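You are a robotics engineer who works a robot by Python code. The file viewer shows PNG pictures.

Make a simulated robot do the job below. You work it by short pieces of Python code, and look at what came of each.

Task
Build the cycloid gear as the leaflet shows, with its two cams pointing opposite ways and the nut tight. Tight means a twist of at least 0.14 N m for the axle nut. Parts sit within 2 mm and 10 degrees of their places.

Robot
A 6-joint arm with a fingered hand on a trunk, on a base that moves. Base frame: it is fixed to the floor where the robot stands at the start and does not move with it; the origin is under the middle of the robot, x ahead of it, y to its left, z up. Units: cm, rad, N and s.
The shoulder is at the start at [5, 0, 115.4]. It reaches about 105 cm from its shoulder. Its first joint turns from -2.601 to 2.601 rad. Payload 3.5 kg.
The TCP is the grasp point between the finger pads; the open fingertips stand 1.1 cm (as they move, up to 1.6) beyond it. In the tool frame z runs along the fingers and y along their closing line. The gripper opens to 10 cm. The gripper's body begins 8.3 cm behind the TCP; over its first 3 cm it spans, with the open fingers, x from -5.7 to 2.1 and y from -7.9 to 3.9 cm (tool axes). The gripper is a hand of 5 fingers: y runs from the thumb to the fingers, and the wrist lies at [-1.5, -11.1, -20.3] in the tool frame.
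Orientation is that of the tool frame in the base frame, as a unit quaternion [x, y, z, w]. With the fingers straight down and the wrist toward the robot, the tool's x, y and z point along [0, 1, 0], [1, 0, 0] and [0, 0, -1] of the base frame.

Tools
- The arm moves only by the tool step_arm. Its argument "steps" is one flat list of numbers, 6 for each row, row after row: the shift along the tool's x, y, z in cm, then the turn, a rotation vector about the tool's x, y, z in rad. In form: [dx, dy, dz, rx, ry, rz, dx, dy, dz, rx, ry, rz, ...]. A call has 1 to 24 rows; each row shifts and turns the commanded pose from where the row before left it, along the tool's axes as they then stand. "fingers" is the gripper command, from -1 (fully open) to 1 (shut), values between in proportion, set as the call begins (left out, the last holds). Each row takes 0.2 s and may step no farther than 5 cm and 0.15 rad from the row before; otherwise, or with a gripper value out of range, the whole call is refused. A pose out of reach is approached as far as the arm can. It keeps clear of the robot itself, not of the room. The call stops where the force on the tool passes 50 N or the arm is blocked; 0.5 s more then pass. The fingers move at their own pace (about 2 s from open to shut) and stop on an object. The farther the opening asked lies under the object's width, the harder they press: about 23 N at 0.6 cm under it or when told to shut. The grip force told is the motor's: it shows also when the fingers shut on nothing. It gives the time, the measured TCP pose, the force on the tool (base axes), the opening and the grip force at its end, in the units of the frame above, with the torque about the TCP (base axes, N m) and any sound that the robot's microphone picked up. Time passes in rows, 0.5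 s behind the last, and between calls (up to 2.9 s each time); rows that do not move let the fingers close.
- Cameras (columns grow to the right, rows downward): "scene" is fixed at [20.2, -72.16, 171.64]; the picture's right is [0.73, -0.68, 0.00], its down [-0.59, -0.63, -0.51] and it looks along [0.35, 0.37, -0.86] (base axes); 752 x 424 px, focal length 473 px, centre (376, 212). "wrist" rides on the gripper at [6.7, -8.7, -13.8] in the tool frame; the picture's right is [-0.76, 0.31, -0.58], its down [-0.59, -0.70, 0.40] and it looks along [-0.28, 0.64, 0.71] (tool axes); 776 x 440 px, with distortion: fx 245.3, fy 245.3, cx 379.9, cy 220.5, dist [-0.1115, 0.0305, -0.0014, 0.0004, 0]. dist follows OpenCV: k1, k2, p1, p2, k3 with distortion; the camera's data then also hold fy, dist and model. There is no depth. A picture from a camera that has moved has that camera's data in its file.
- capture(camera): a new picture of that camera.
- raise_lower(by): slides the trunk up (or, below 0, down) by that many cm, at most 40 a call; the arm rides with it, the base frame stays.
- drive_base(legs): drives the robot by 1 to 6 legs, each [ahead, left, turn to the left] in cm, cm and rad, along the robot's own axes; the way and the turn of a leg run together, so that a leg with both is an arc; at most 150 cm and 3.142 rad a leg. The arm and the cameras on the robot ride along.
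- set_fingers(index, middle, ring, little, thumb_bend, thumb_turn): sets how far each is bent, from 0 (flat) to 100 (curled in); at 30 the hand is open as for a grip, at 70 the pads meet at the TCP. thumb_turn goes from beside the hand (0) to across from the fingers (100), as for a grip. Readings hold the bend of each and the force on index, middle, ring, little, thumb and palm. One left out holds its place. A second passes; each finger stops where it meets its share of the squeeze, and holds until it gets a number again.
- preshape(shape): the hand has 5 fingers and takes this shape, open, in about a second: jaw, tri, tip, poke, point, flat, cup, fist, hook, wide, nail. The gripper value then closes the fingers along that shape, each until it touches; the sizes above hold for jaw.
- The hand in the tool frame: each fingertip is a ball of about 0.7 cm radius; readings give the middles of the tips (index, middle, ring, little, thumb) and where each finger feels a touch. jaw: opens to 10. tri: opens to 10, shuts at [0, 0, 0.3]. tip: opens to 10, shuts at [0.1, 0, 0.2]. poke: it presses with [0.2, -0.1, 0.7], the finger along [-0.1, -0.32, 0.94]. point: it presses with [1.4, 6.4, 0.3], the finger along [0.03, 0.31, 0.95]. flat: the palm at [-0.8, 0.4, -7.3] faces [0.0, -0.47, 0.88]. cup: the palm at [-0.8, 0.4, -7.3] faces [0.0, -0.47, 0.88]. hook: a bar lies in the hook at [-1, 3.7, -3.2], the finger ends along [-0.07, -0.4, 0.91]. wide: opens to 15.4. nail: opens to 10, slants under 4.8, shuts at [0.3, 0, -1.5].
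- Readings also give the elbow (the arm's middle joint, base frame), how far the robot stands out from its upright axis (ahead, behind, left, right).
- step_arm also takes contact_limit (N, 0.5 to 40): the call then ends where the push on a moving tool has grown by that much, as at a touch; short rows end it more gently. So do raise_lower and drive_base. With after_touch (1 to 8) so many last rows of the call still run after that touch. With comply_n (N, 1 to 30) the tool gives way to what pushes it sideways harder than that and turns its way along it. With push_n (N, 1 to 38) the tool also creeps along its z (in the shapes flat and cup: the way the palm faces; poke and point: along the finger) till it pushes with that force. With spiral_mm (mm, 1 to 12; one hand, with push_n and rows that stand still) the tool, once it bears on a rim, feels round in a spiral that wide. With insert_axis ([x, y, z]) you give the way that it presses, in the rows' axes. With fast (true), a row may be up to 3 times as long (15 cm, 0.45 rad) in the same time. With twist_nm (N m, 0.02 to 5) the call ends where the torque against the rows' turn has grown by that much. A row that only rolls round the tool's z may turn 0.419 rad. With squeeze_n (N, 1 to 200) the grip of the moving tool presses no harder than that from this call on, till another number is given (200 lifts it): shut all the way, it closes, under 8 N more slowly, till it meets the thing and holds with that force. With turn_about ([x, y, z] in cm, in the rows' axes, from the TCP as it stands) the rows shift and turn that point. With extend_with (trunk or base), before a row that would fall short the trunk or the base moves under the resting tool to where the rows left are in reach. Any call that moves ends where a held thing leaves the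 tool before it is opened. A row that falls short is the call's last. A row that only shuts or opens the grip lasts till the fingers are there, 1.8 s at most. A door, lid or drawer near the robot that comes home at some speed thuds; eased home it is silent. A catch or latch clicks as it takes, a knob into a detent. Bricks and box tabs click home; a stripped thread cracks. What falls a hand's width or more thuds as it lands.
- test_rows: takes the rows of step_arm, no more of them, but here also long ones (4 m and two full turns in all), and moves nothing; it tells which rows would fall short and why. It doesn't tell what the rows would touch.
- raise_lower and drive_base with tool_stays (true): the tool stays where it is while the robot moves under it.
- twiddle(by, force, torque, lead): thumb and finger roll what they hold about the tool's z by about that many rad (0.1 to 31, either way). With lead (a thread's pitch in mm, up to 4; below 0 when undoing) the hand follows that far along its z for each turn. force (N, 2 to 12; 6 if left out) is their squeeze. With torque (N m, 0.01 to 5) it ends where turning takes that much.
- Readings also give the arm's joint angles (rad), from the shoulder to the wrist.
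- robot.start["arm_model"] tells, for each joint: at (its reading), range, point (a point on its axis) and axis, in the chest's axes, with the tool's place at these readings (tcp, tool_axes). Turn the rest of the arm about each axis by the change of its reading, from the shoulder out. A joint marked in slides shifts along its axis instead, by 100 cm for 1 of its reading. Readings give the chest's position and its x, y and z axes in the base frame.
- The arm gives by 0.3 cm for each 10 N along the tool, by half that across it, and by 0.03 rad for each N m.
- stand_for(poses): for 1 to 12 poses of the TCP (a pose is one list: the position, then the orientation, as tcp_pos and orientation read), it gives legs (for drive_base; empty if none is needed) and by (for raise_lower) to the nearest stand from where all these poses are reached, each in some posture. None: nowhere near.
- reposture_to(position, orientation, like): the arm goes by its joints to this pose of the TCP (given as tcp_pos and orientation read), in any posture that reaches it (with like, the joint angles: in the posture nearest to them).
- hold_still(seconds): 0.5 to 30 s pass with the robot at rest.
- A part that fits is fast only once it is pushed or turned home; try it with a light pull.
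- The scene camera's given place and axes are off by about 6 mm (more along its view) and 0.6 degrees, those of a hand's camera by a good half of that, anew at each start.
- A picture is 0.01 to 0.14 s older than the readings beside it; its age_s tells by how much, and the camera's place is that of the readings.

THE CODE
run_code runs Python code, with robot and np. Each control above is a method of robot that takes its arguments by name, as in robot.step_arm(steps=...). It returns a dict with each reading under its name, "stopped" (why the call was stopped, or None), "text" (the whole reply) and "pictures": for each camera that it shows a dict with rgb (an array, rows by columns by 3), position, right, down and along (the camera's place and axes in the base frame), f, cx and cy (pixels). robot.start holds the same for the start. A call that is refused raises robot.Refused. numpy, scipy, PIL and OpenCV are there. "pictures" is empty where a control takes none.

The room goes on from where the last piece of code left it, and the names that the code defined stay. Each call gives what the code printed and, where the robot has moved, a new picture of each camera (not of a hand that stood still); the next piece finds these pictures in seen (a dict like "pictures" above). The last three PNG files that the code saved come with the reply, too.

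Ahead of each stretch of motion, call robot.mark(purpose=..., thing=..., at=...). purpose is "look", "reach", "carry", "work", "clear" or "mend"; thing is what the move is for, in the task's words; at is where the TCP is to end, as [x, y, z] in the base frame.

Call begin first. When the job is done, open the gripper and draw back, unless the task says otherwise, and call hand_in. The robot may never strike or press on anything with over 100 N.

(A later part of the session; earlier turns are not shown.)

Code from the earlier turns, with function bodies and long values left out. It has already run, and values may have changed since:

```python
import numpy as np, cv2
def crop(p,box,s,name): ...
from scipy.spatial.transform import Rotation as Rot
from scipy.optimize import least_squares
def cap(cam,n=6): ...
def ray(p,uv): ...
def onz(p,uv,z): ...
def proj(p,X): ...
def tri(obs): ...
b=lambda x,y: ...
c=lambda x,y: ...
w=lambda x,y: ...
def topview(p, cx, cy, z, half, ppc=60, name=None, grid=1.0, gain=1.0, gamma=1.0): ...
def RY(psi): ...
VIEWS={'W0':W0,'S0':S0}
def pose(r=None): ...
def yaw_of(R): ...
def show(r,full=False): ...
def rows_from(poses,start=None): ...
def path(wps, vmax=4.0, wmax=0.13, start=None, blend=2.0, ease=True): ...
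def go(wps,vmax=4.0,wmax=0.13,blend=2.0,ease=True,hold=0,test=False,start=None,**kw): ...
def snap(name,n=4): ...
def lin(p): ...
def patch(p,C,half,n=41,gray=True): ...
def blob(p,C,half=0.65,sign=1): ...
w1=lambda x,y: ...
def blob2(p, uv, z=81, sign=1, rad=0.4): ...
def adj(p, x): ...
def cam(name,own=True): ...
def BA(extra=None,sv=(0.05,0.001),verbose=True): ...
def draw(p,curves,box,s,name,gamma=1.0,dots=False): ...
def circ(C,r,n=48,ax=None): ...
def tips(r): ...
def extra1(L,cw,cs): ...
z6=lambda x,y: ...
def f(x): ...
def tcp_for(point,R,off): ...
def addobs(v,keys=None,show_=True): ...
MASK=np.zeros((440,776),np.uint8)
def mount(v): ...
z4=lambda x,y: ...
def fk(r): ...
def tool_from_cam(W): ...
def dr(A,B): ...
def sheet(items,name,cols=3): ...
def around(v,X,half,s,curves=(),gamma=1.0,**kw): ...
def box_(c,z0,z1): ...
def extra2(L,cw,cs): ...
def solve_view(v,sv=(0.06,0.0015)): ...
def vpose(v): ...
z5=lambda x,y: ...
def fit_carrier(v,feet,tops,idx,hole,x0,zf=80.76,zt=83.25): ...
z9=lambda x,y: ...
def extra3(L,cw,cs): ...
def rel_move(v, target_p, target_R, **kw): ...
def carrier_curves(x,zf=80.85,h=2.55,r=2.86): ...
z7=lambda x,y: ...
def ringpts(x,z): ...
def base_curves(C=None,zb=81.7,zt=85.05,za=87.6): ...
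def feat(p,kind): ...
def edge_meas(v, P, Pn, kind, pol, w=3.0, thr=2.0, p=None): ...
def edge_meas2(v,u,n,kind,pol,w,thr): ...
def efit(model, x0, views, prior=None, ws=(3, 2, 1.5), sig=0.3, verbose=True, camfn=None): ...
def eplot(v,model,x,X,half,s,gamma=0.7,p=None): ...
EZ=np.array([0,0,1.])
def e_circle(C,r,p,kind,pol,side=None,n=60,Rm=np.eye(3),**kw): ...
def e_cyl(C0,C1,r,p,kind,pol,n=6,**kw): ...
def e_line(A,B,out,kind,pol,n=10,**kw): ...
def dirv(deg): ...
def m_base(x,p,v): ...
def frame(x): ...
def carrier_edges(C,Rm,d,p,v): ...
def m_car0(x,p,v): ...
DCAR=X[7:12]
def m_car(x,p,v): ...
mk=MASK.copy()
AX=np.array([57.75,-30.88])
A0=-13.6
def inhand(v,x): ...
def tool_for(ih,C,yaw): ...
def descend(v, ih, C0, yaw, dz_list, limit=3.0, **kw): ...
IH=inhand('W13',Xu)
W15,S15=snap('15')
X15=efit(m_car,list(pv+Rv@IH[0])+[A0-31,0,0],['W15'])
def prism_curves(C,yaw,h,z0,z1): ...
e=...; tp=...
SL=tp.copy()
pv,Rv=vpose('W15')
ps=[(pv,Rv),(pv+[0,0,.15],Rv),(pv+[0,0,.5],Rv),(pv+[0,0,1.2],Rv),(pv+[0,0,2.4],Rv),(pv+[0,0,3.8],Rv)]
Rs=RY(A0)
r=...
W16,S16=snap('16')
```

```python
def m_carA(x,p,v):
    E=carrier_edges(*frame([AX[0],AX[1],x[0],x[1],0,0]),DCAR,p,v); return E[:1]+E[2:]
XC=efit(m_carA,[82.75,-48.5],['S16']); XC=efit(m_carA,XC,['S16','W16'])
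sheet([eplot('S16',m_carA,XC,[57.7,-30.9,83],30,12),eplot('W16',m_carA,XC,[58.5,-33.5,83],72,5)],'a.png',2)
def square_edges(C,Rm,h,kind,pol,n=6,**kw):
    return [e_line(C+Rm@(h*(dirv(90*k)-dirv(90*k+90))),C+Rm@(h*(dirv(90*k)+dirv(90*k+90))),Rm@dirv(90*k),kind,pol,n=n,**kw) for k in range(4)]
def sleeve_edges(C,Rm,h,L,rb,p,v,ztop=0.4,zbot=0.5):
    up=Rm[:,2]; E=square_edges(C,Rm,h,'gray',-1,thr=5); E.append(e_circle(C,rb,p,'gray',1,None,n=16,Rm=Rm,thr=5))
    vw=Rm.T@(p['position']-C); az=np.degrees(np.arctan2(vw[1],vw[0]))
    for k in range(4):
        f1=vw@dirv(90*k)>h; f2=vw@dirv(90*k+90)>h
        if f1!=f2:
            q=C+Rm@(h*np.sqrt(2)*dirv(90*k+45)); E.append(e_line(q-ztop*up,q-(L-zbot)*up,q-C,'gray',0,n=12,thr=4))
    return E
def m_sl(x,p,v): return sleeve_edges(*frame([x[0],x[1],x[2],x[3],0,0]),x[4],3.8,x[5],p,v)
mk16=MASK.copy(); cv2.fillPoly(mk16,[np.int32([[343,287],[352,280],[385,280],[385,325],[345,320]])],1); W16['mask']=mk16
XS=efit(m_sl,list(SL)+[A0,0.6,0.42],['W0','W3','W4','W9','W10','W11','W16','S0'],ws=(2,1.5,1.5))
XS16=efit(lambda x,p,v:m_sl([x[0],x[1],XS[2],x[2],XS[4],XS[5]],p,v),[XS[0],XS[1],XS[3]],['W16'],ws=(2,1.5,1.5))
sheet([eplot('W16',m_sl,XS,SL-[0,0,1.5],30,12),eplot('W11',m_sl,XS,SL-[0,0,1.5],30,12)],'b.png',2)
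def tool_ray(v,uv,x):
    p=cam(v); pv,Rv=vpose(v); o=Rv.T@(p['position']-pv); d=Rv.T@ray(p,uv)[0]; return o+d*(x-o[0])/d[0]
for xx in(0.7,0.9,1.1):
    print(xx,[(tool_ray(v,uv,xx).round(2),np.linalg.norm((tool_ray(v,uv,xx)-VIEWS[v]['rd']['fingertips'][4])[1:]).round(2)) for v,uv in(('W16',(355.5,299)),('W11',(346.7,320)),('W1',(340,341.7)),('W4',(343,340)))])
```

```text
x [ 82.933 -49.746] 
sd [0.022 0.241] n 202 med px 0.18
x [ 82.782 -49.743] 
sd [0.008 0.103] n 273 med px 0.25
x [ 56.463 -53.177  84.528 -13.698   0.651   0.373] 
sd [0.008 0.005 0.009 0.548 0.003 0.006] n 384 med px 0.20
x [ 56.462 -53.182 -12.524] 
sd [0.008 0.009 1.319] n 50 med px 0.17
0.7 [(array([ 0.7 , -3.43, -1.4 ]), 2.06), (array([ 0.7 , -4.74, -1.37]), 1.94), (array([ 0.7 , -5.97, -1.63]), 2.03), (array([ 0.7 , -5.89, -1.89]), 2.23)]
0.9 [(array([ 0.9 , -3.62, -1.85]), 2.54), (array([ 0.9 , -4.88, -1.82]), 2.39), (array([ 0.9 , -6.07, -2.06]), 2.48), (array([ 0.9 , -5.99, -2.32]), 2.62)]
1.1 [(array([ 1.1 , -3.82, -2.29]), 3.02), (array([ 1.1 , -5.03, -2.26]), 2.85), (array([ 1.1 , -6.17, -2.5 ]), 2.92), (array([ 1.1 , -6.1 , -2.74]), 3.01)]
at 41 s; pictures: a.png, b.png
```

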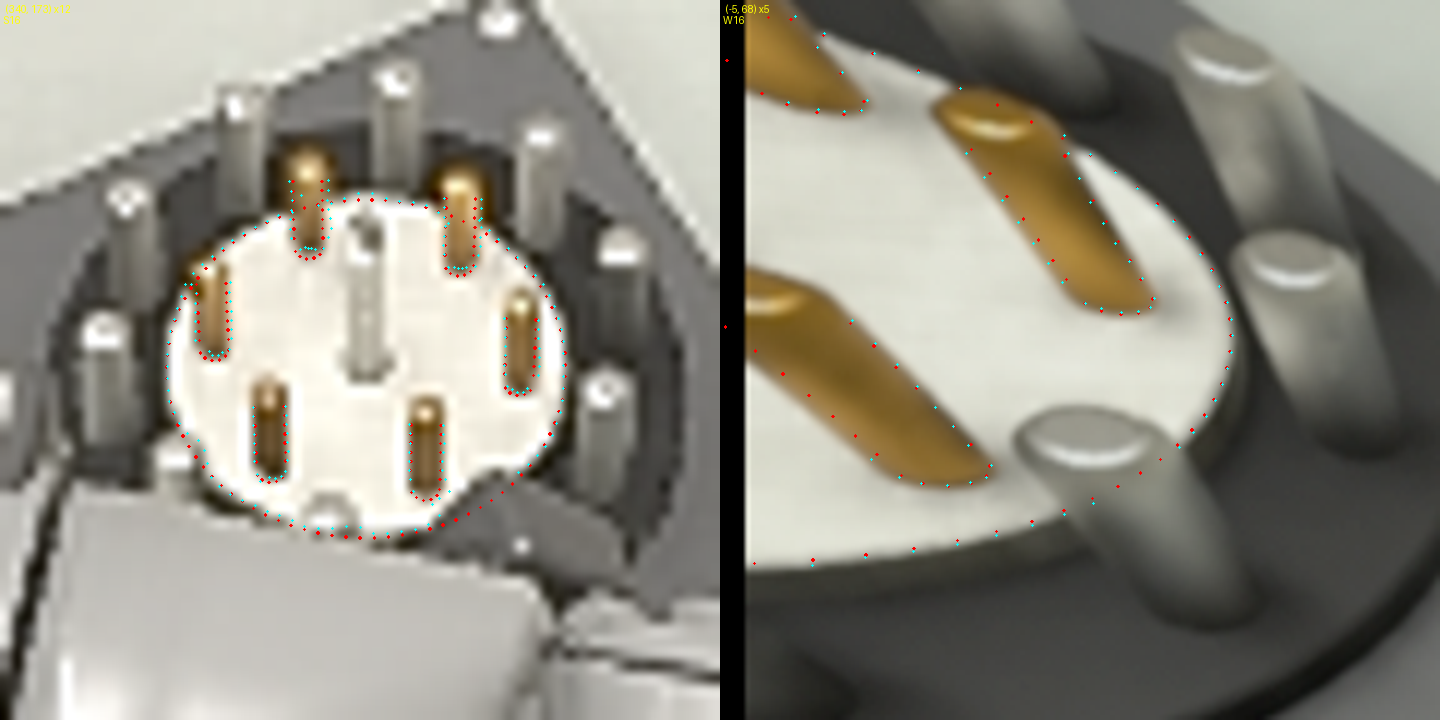

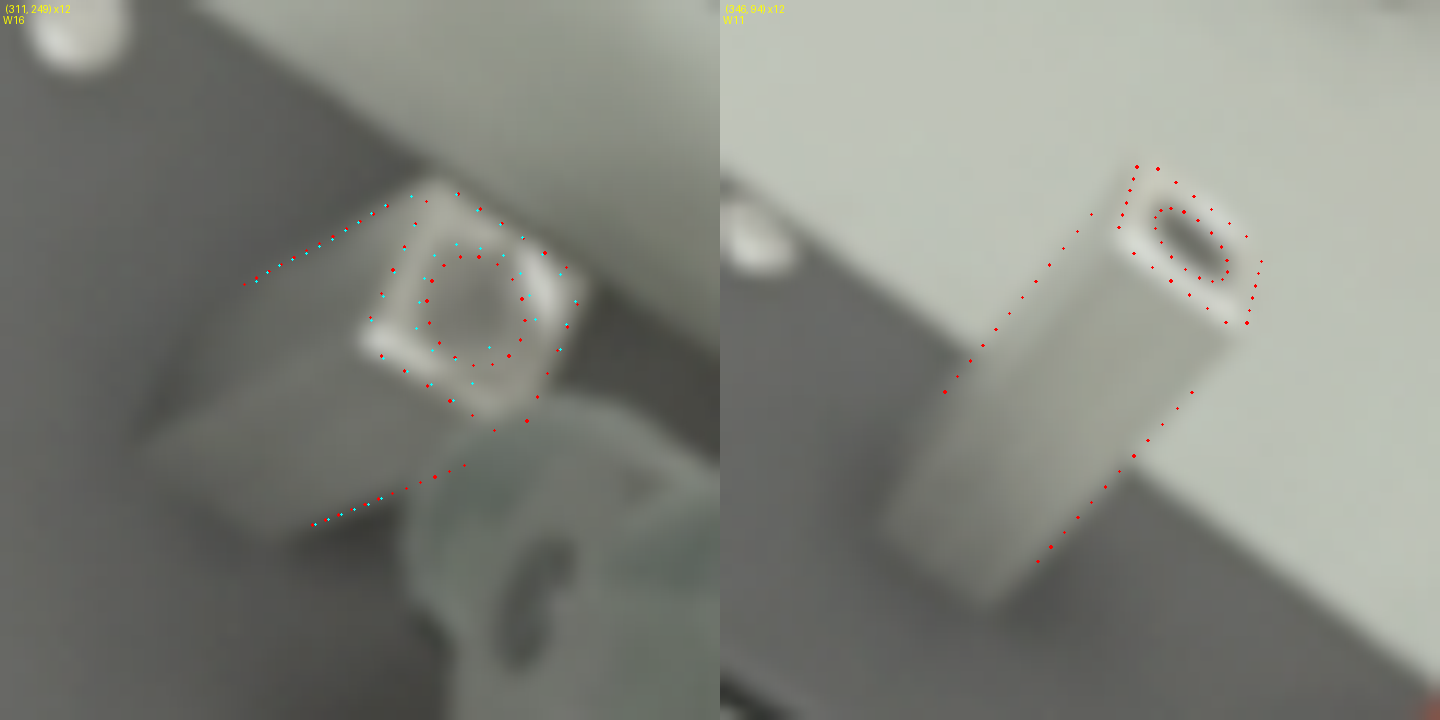

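```python
SL=np.array([56.46,-53.18,84.52])
pg=tcp_for([SL[0],SL[1],83.8],Rs,[0.01,0,0.35])
robot.mark(purpose='reach',thing='square sleeve',at=[float(x) for x in pg])
r=rel_move('W16',pg,Rs,vmax=1.2,hold=1); print(r['fingertips'])
W17,S17=snap('17'); W17['mask']=mk16; addobs('W17'); solve_view('W17'); pv,Rv=vpose('W17'); print(Rv.T@(SL-pv),yaw_of(Rv),Rv[:,2])
pc=cam('W17'); T=pv+np.array(r['fingertips'])@Rv.T
around('W17',SL-[0,0,1],50,9,[(circ(t,0.7,ax=t-pc['position']),(0,0,255)) for t in T]+prism_curves(SL,A0,0.63,80.65,SL[2]),gamma=.6).save('a.png')
```

```text
t 42.8 tcp [ 56.62 -53.13  84.18] yaw -13.40 z-axis [-0.0072 -0.0006 -1.    ] F [0.3, 0.1, -0.4] M [0.0, -0.01, 0.0] open 2.5 grip 0.1 ff [0.0, 0.0, 0.0, 0.1, 0.0, 0.0] STOP: None
    joints allow a turn about the tool's z of [2.793, -1.396]
[[0.01, 2.22, 0.42], [-0.93, -1.19, -3.19], [-2.46, -1.73, -4.01], [-3.36, -1.58, -4.86], [0.02, -2.27, 0.3]]
W17 bBR [199.  130.1] [ 1.41 -0.12]
W17 cFL [308.  280.7] [ 0.82 -0.55]
W17 cBL [332.1 238.2] [ 0.69 -0.52]
W17 cFR [431.1 354.7] [ 0.46 -0.33]
W17 ['bBR', 'cFL', 'cBL', 'cFR'] [-0.033   0.0291 -0.0448  0.0002 -0.0011 -0.0006] res [-0.12 -0.05  0.02  0.03  0.06  0.16 -0.01 -0.11]
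[-0.02616646 -0.02023941 -0.40513822] -13.454549085912046 [-0.00383257  0.0000454  -0.99999265]
at 43 s; pictures: scene, wrist, a.png
```

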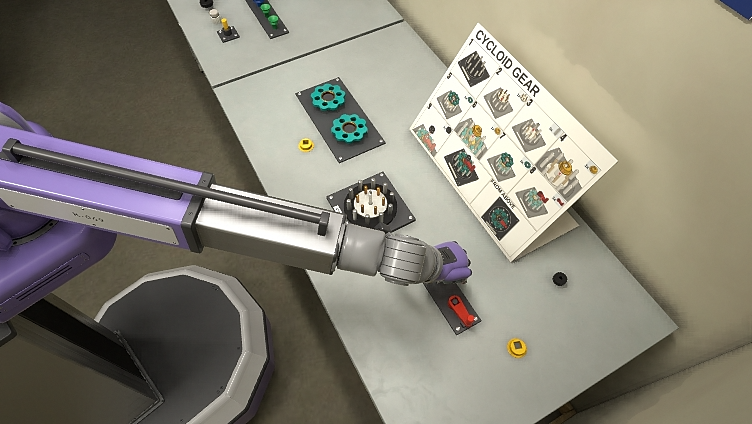

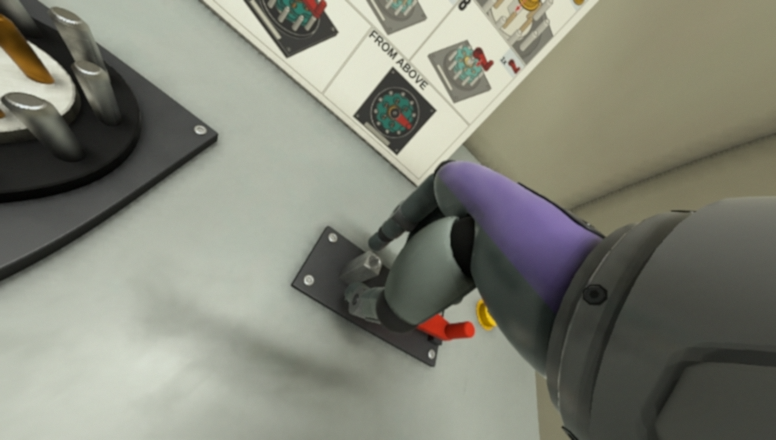

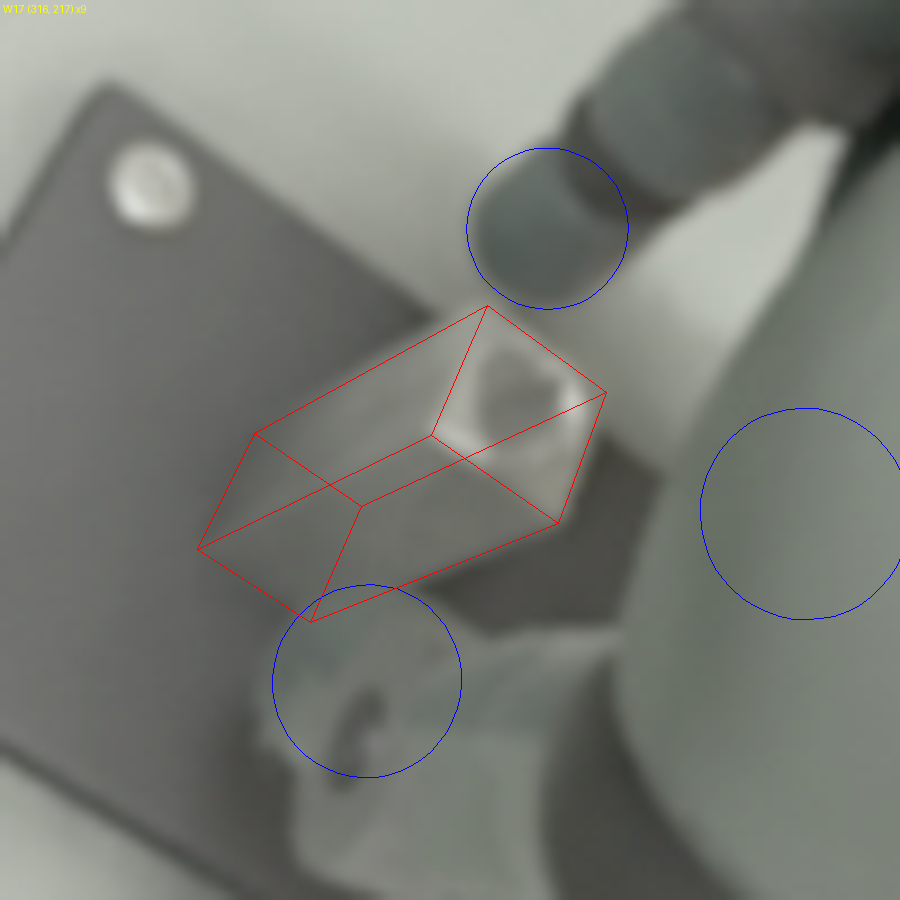

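```python
r=show(robot.step_arm(steps=[0]*6*4,fingers=1.0,squeeze_n=12)); print(r['fingertips'],r['bend'])
W18,S18=snap('18'); W18['mask']=mk16; addobs('W18',show_=False); solve_view('W18'); pv,Rv=vpose('W18'); print(Rv.T@(SL-pv),yaw_of(Rv),Rv[:,2])
pc=cam('W18'); T=pv+np.array(r['fingertips'])@Rv.T
around('W18',SL-[0,0,1],50,9,[(circ(t,0.7,ax=t-pc['position']),(0,0,255)) for t in T]+prism_curves(SL,A0,0.63,80.65,SL[2]),gamma=.6).save('a.png')
```

```text
t 45.4 tcp [ 56.6  -53.13  84.18] yaw -13.40 z-axis [-0.0072 -0.0006 -1.    ] F [-0.4, -1.0, -0.7] M [0.01, -0.01, -0.01] open 1.07 grip 11.5 ff [10.6, 0.0, 0.1, 0.0, 11.1, 0.1] STOP: None
    mean force [-0.12, -0.11, 0.19]
    touch [[0.15, 0.86, 0.29], None, None, None, [0.15, -0.4, 0.19]]
    joints allow a turn about the tool's z of [2.793, -1.396]
[[0.2, 1.4, 0.34], [-0.81, -1.61, -4.74], [-2.34, -2.07, -5.38], [-3.26, -1.68, -6.23], [0.04, -0.86, 0.19]] [65.0, 100.0, 100.0, 100.0, 68.0, 100.0]
W18 ['bBR', 'cFL', 'cBL', 'cFR'] [-0.0347  0.0327 -0.0447  0.     -0.001  -0.0005] res [-0.11 -0.03  0.02 -0.    0.06  0.14 -0.02 -0.06]
[-0.01973122 -0.00761592 -0.41106702] -13.45669629183632 [-0.00460155 -0.00017373 -0.9999894 ]
at 45 s; pictures: scene, wrist, a.png
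```

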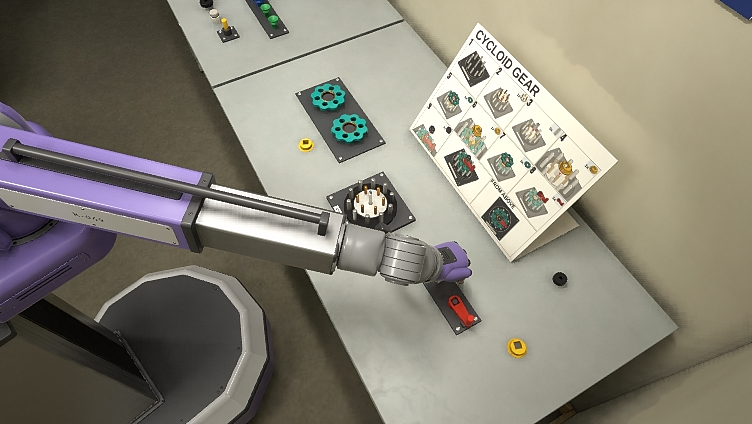

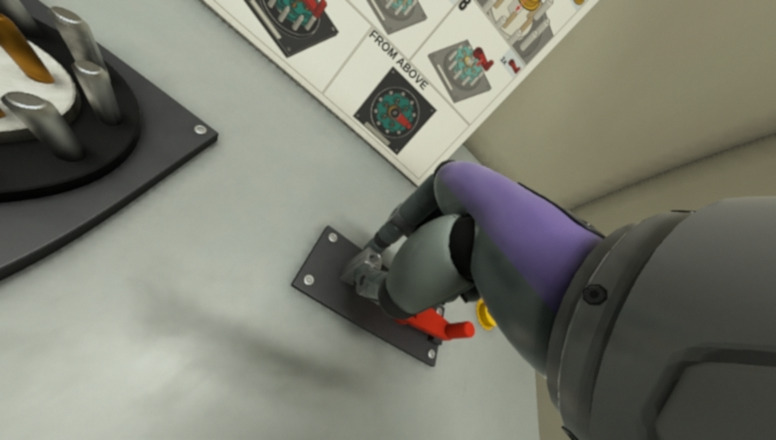

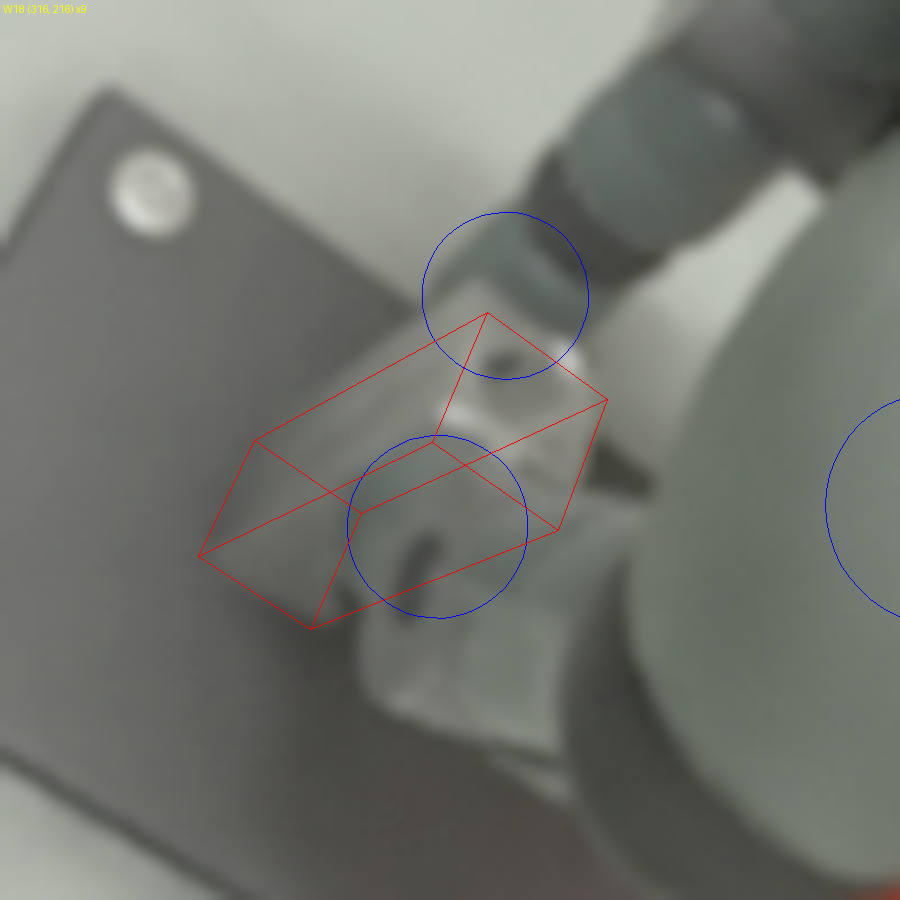

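```python
robot.mark(purpose='carry',thing='square sleeve onto the axle',at=[57.75,-30.88,86.3])
Rq=RY(-18)
r=go([(pv+[0,0,4.0],Rv),([57.0,-42,91.8],Rq)],start=(pv,Rv),vmax=2.2,blend=2.0,hold=1); print(r['fingertips'])
W19,S19=snap('19',8); W19['mask']=mk16; addobs('W19'); solve_view('W19'); pv,Rv=vpose('W19')
a=around('W19',pv+Rv@[0,0,1.5],36,14,gamma=1.0); a.save('a.png')
around('S19',pv+Rv@[0,0,1.5],30,14).save('b.png')
```

```text
t 47.8 tcp [ 57.07 -42.05  91.86] yaw -17.98 z-axis [ 0.004  -0.0021 -1.    ] F [0.2, -0.3, 0.0] M [0.01, -0.01, 0.02] open 1.06 grip 12.4 ff [10.5, 0.1, 0.0, 0.1, 10.5, 0.0] STOP: None
    touch [[0.21, 0.93, 0.33], None, None, None, [0.19, -0.41, 0.21]]
    joints allow a turn about the tool's z of [2.618, -1.92]
[[0.2, 1.4, 0.34], [-0.84, -1.53, -4.86], [-2.37, -1.95, -5.58], [-3.23, -1.72, -6.3], [0.2, -0.92, 0.19]]
W19 bFR [224.9 361.7] [ 0.75 -0.2 ]
W19 bBR [295.1 234.3] [ 0.75 -0.27]
W19 bBL [177.9 162.6] [0.97 0.1 ]
W19 dBR [124.   79.8] [1.35 0.16]
W19 cFR [448.  357.2] [0.74 0.6 ]
W19 ['bFR', 'bBR', 'bBL', 'dBR', 'cFR'] [-0.0338  0.0159  0.0088  0.0008 -0.0018 -0.0006] res [-0.02  0.11 -0.01  0.27  0.   -0.15  0.01  0.02 -0.09 -0.35]
at 48 s; pictures: scene, wrist, a.png, b.png
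```

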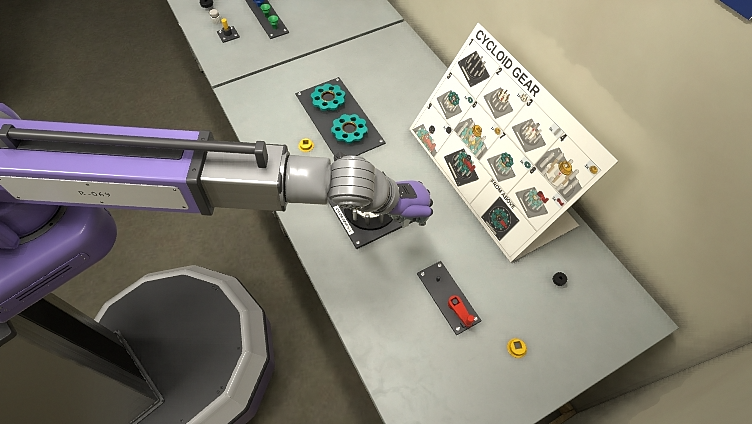

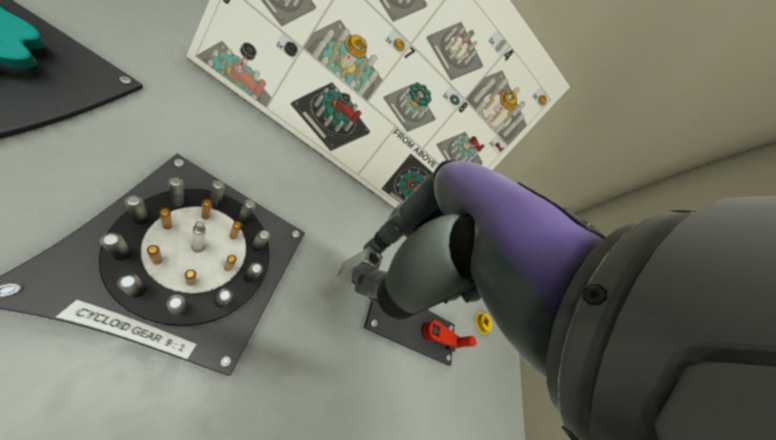

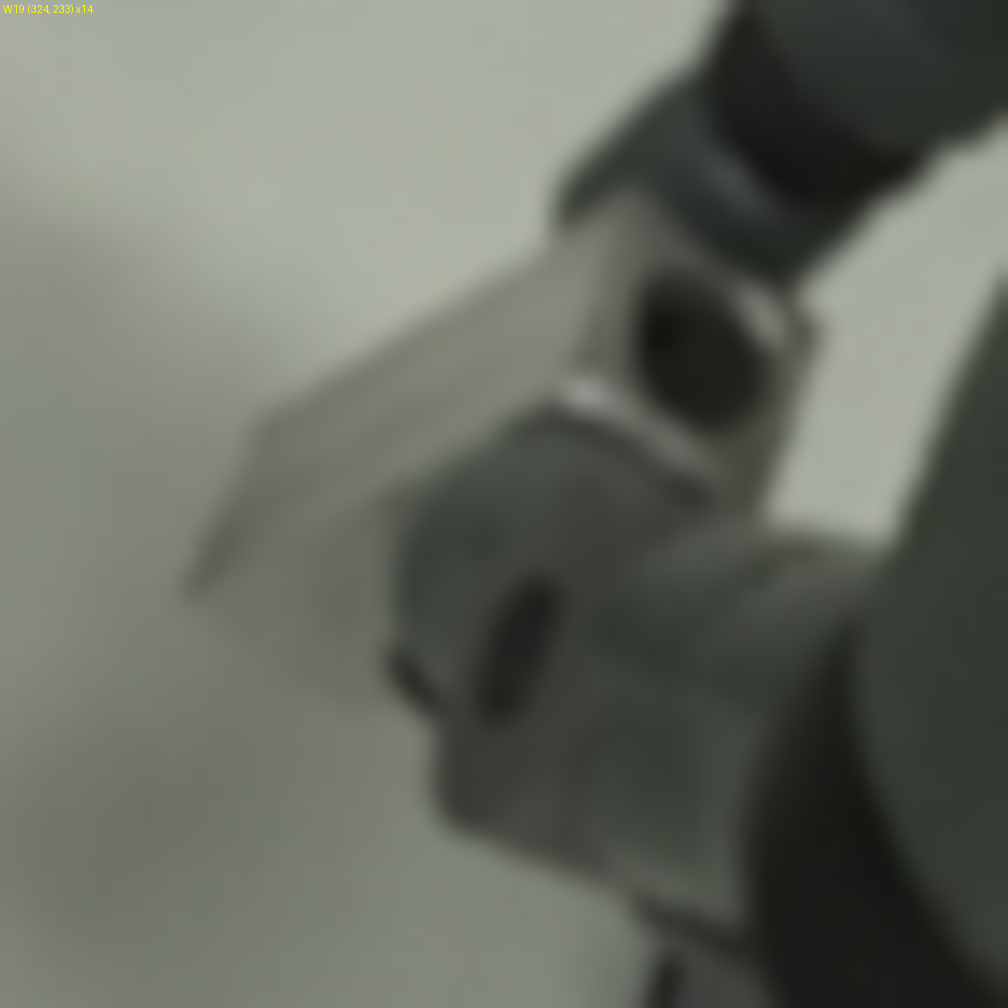

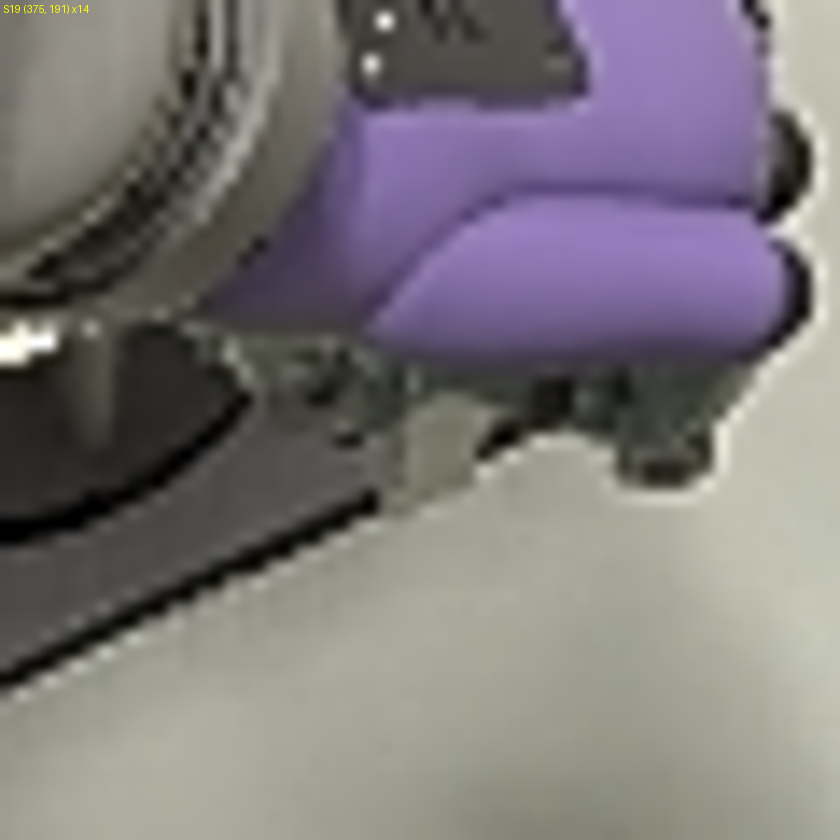

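```python
z14=lambda x,y:np.array([324+x/14,233+y/14])
def box_pts(x,h=0.64,L=3.87):
    C,Rm=frame(x); sg=[(1,1),(1,-1),(-1,-1),(-1,1)]   # (along pinch, tool x)
    return np.array([C+Rm@[a*h,b_*h,z] for z in(0,-L) for a,b_ in sg])
cor={0:z14(632,192),1:z14(826,318),3:z14(556,398),4:z14(258,420),7:z14(180,598),6:z14(350,712)}
pc=cam('W19'); c0=pv+Rv@[0.15,0.25,-0.42]
s=least_squares(lambda x:np.r_[np.ravel([(proj(pc,box_pts(x)[k])-u)/0.5 for k,u in cor.items()]),((Rv.T@(x[:3]-pv))[2]+0.43)/0.05],list(c0)+[-18,0,0]); X=s.x
print(X,(s.fun*0.5).round(1))
def rep(v,X,L=3.87):
    ih=inhand(v,X); print('top',ih[0].round(2),'up',ih[1][:,2].round(3),'bottom',(ih[0]-L*ih[1][:,2]).round(2),'yaw rel %.1f'%(X[3]-yaw_of(vpose(v)[1])))
rep('W19',X)
def m_slh(x,p,v):
    C,Rm=frame(x); P=box_pts(x); mid=P.mean(0); E=[]
    for (i,j),pol,n in(((0,4),1,14),((4,7),1,8),((7,6),1,6),((1,2),1,6)):
        E.append(e_line(P[i],P[j],(P[i]+P[j])/2-(P[[0,1,2,3]].mean(0) if (i,j)==(1,2) else P[[4,5,6,7]].mean(0) if i in(4,7) else mid),'gray',pol,n=n,thr=2.5,mask=False))
    E[0]['keep']=np.arange(14)>2
    E.append(e_circle(C,0.42,p,'gray',1,None,n=16,Rm=Rm,thr=5,mask=False)); return E
X19=efit(m_slh,X,['W19'],prior=lambda x:[((Rv.T@(x[:3]-pv))[2]+0.43)/0.04,(x[3]+18)/4],ws=(1.5,1.5)); rep('W19',X19)
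def box_curves(P): return [P[[0,1,2,3,0]],P[[4,5,6,7,4]]]+[P[[k,k+4]] for k in range(4)]
sheet([eplot('W19',m_slh,X19,pv+Rv@[0,0,1.5],30,12,gamma=1),around('S19',pv+Rv@[0,0,1.5],15,24,box_curves(box_pts(X19)))],'a.png',2)
XC19=efit(lambda x,p,v:(lambda E:E[:1]+E[2:])(carrier_edges(*frame([x[2],x[3],x[0],x[1],0,0]),DCAR,p,v)),[82.78,-49.7,AX[0],AX[1]],['W19','W16','W17'])
```

```text
[ 57.23120684 -41.94435099  92.26363374 -16.27174604   0.02143385   0.03148615] [ 0.1 -0.  -0.3  0.4  0.1 -0.2 -0.1 -0.2 -0.2  0.2  0.5 -0.1 -0. ]
top [ 0.14  0.24 -0.43] up [-0.013  0.041 -0.999] bottom [0.19 0.08 3.43] yaw rel 1.8
x [ 57.251 -41.961  92.262 -17.767   0.024   0.041] 
sd [0.021 0.027 0.038 1.059 0.005 0.005] n 46 med px 0.09
top [ 0.13  0.27 -0.43] up [-0.013  0.05  -0.999] bottom [0.18 0.07 3.43] yaw rel 0.3
x [ 82.773 -49.864  57.764 -30.886] 
sd [0.007 0.056 0.003 0.003] n 312 med px 0.23
at 48 s; pictures: a.png
```

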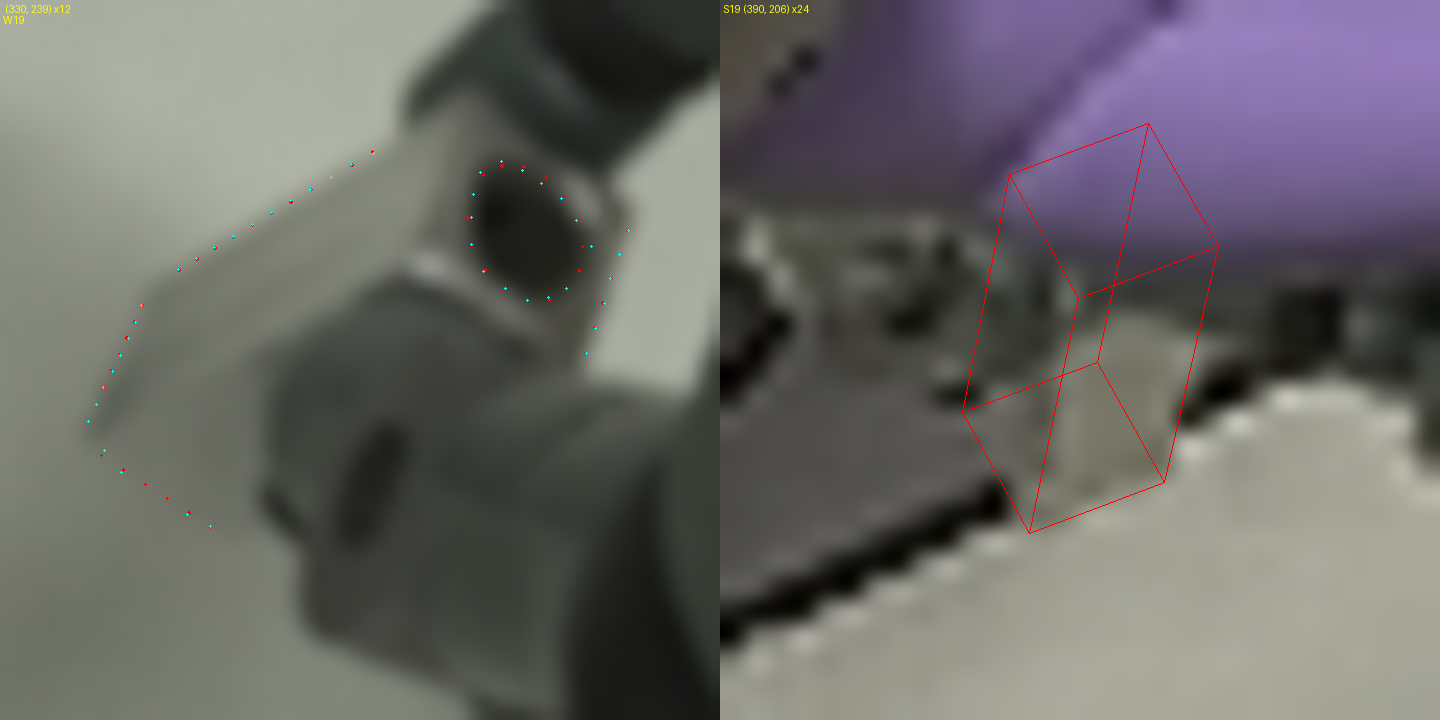

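```python
AX=np.array([57.76,-30.885]); Xu=(X19+X)/2; IH=inhand('W19',Xu); YS=-19.5
pt,Rt=tool_for(IH,np.r_[AX,91.85],YS); print(pt,yaw_of(Rt))
r=go([(pt+[0,-1.5,0.5],Rt),(pt,Rt)],start=(pv,Rv),vmax=2.2,blend=1.0,hold=2); print(r['fingertips'])
W20,S20=snap('20',8); W20['mask']=mk16; addobs('W20'); solve_view('W20'); pv,Rv=vpose('W20')
def part_from(v,ih):
    pv,Rv=vpose(v); Rm=Rv@ih[1]; yaw=np.degrees(np.arctan2(Rm[1,0],Rm[0,0])); t=Rot.from_matrix(Rm@Rot.from_euler('z',-yaw,degrees=True).as_matrix()).as_rotvec()
    return np.r_[pv+Rv@ih[0],yaw,t[:2]]
X20=part_from('W20',IH); print(X20,'bottom',box_pts(X20)[4:].mean(0))
def axle_curves(): return [(circ([AX[0],AX[1],z],r_),(0,255,0)) for z,r_ in((82.78,.4),(86.5,.4),(87.55,.27))]
sheet([around('W20',pv+Rv@[0,0,3.5],45,8,box_curves(box_pts(X20))+axle_curves(),gamma=.8),around('W20',pv+Rv@[0,0,3.5],45,8,gamma=.8)],'a.png',2)
```

```text
[ 57.49082301 -30.93721474  91.40872475] -20.51339700530179
t 49.8 tcp [ 57.71 -30.95  91.51] yaw -20.51 z-axis [ 0.0376 -0.0226 -0.999 ] F [0.3, 0.8, 0.0] M [0.01, 0.01, -0.01] open 1.06 grip 12.1 ff [10.4, 0.0, 0.0, 0.1, 10.4, 0.0] STOP: None
    mean force [0.06, 0.11, -0.23]
    touch [[0.15, 0.94, 0.34], None, None, None, [0.18, -0.41, 0.13]]
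    joints allow a turn about the tool's z of [2.618, -2.269]
[[0.2, 1.4, 0.34], [-0.84, -1.53, -4.86], [-2.37, -1.95, -5.58], [-3.23, -1.72, -6.3], [0.2, -0.92, 0.19]]
W20 bFL [211.3 334.2] [-0.11 -0.88]
W20 bFR [349.5 380.6] [ 0.11 -0.77]
W20 bBR [376.  265.5] None
W20 bBL [281.2 211.5] [-0.55 -0.46]
W20 dFR [151.7 210. ] [ 0.03 -0.37]
W20 dBR [226.5 138.1] [-0.26 -0.19]
W20 cFL [439.3 334.2] [ 0.15 -0.28]
W20 cFR [492.7 357.7] None
W20 ['bFL', 'bFR', 'bBL', 'dFR', 'dBR', 'cFL'] [ 0.0326  0.0564 -0.0148 -0.0001 -0.0003  0.0011] res [ 0.05  0.21 -0.18  0.13  0.4   0.03 -0.09 -0.06  0.11 -0.1  -0.19 -0.24]
[ 57.78563452 -30.87573864  91.89540879 -19.42344883   0.00672178   0.00089225] bottom [ 57.78218155 -30.84972556  88.02549776]
at 50 s; pictures: scene, wrist, a.png
```

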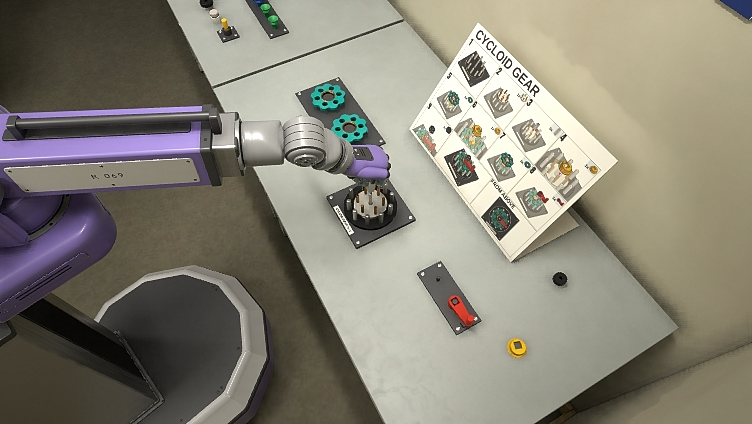

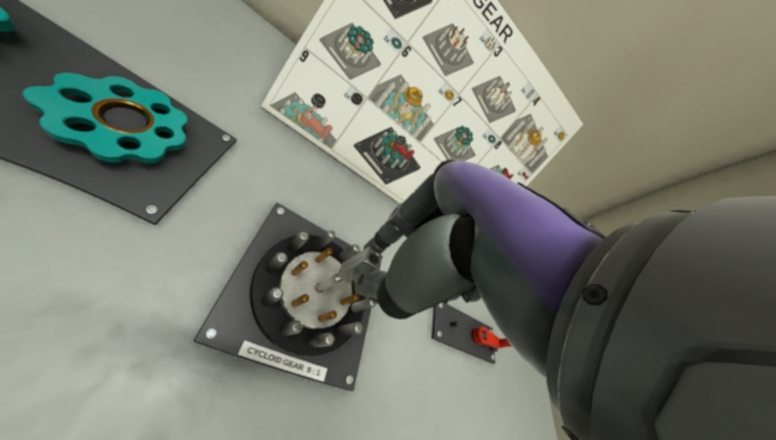

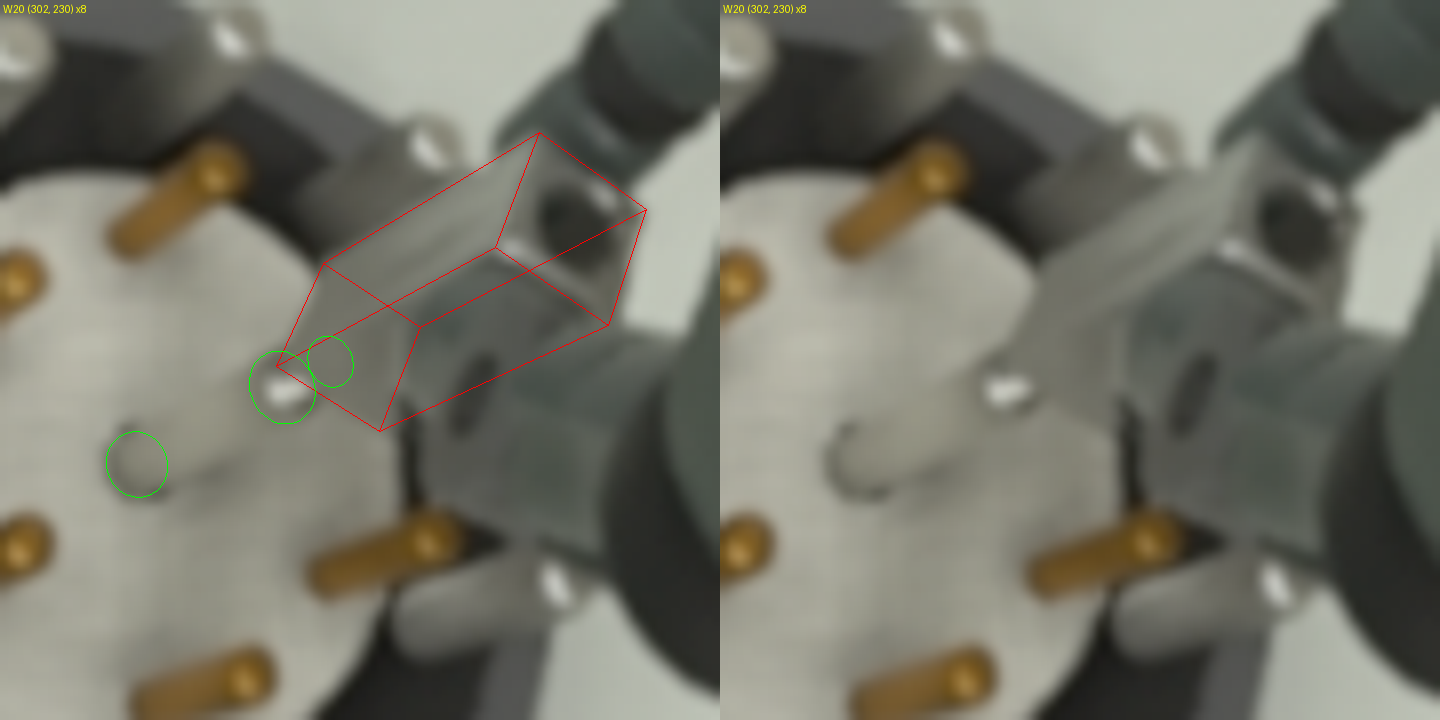

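```python
r=descend('W20',IH,np.r_[AX,91.89],YS,[0.2]*10+[0.4]*7+[0.2]*4,limit=3.0); print(r['fingertips'])
W21,S21=snap('21',6); W21['mask']=mk16; addobs('W21',show_=False); solve_view('W21'); pv,Rv=vpose('W21')
X21=part_from('W21',IH); print(X21,'bottom',box_pts(X21)[4:].mean(0))
sheet([around('W21',pv+Rv@[0,0,2],45,8,box_curves(box_pts(X21))+axle_curves(),gamma=.8),around('W21',pv+Rv@[0,0,2],45,8,gamma=.8)],'a.png',2)
```

```text
t 54.7 tcp [ 57.77 -30.96  86.41] yaw -21.01 z-axis [ 0.0371 -0.0328 -0.9988] F [-0.5, 0.6, -0.3] M [0.01, -0.02, -0.02] open 1.11 grip 12.1 ff [10.3, 0.0, 0.1, 0.0, 11.3, 0.0] STOP: stopped in row 21: the force on the tool changed by as much as was asked; the commanded pose now lies on the row's line, as far along as the tool got
    touch [[0.24, 0.94, 0.29], None, None, None, [0.17, -0.34, 0.22]]
    joints allow a turn about the tool's z of [2.793, -2.618]
    stopped in row 21 the force on the tool changed by as much as was asked; the commanded pose now lies on the row's line, as far along as the tool got
[[0.2, 1.4, 0.34], [-0.84, -1.53, -4.86], [-2.37, -1.95, -5.58], [-3.23, -1.72, -6.3], [0.2, -0.92, 0.19]]
W21 ['bFL', 'bFR', 'bBL', 'dFR', 'dBR', 'cFL'] [ 0.0178  0.0441 -0.0235  0.0008 -0.001  -0.0002] res [ 0.06  0.05 -0.05  0.15  0.26 -0.07 -0.11  0.08  0.01 -0.06 -0.18 -0.21]
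[ 57.77336787 -30.90205668  86.72158669 -19.92586904  -0.00410282   0.00110751] bottom [ 57.76908181 -30.91793454  82.85162164]
at 55 s; pictures: scene, wrist, a.png
```

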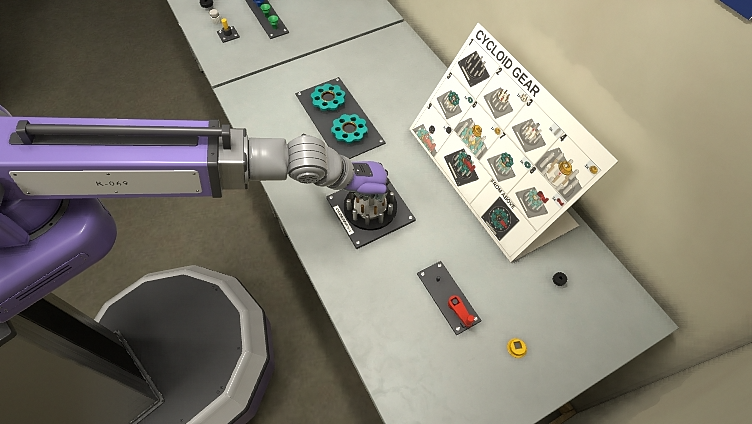

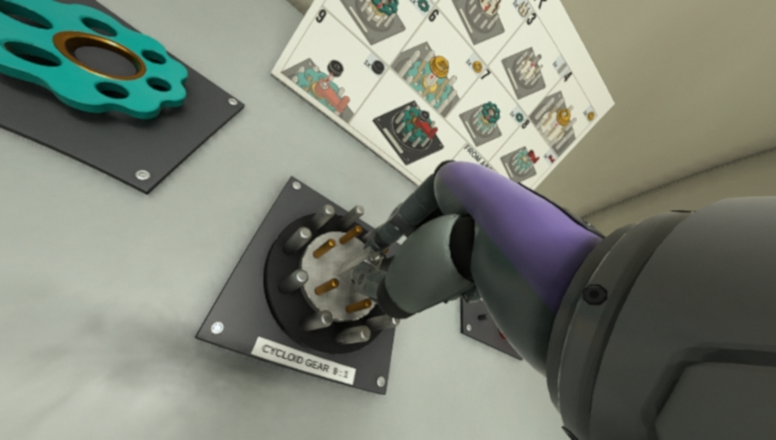

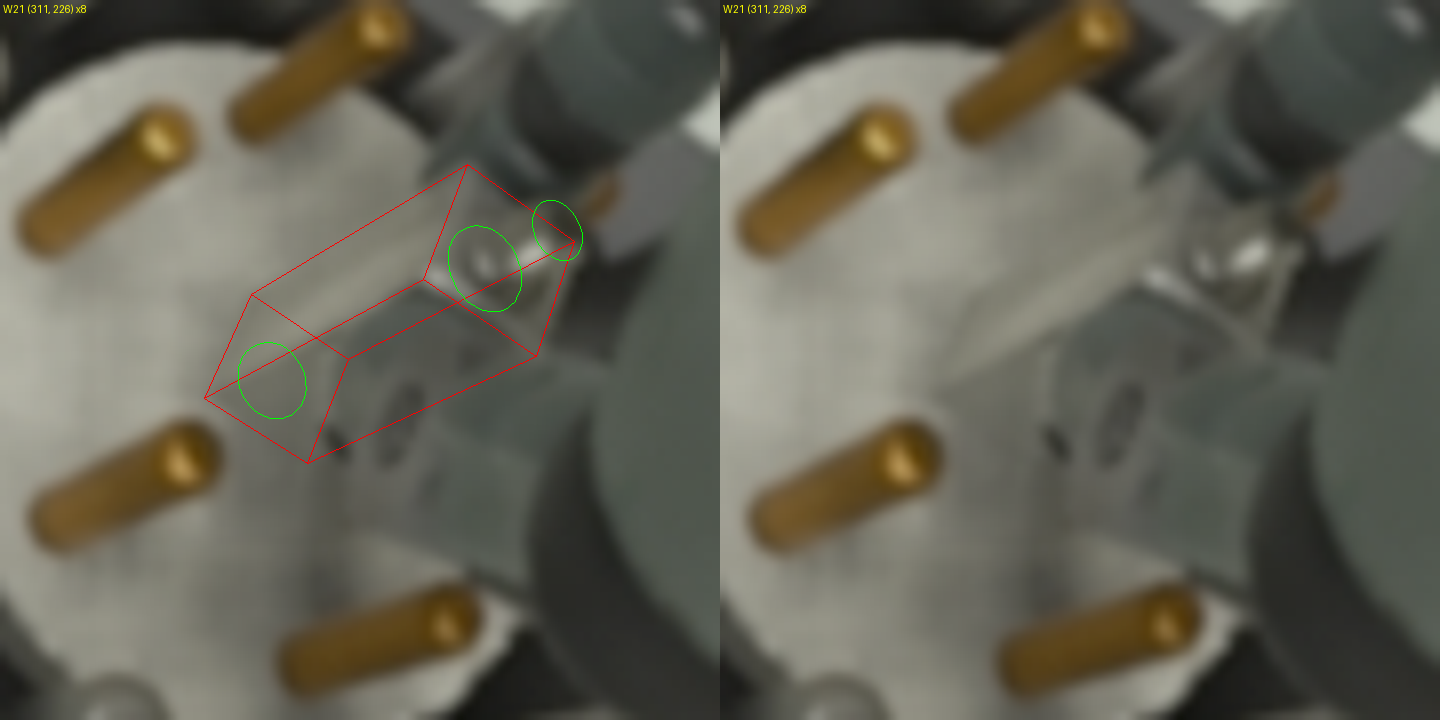

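```python
cA=onz(cam('S0'),b(157,510),80.7); cB=onz(cam('S0'),c(1002,648),80.7); print(cA,cB)
sheet([around('S0',cA,12,20),around('S0',cB,12,20),around('W16',cB,20,12),around('W19',cB,15,16),around('W0',cA,20,12),around('W18',cB,20,12)],'a.png',3)
sheet([topview(cam('S0'),cA[0],cA[1],81.4,3,100),topview(cam('S0'),cB[0],cB[1],81.4,3,100),topview(cam('W16'),cB[0],cB[1],81.4,3,100),topview(cam('W19'),cB[0],cB[1],81.4,3,100)],'b.png',2)
```

```text
[58.24441259 -6.70866184 80.7       ] [ 57.56709037 -73.16457318  80.7       ]
at 55 s; pictures: a.png, b.png
```

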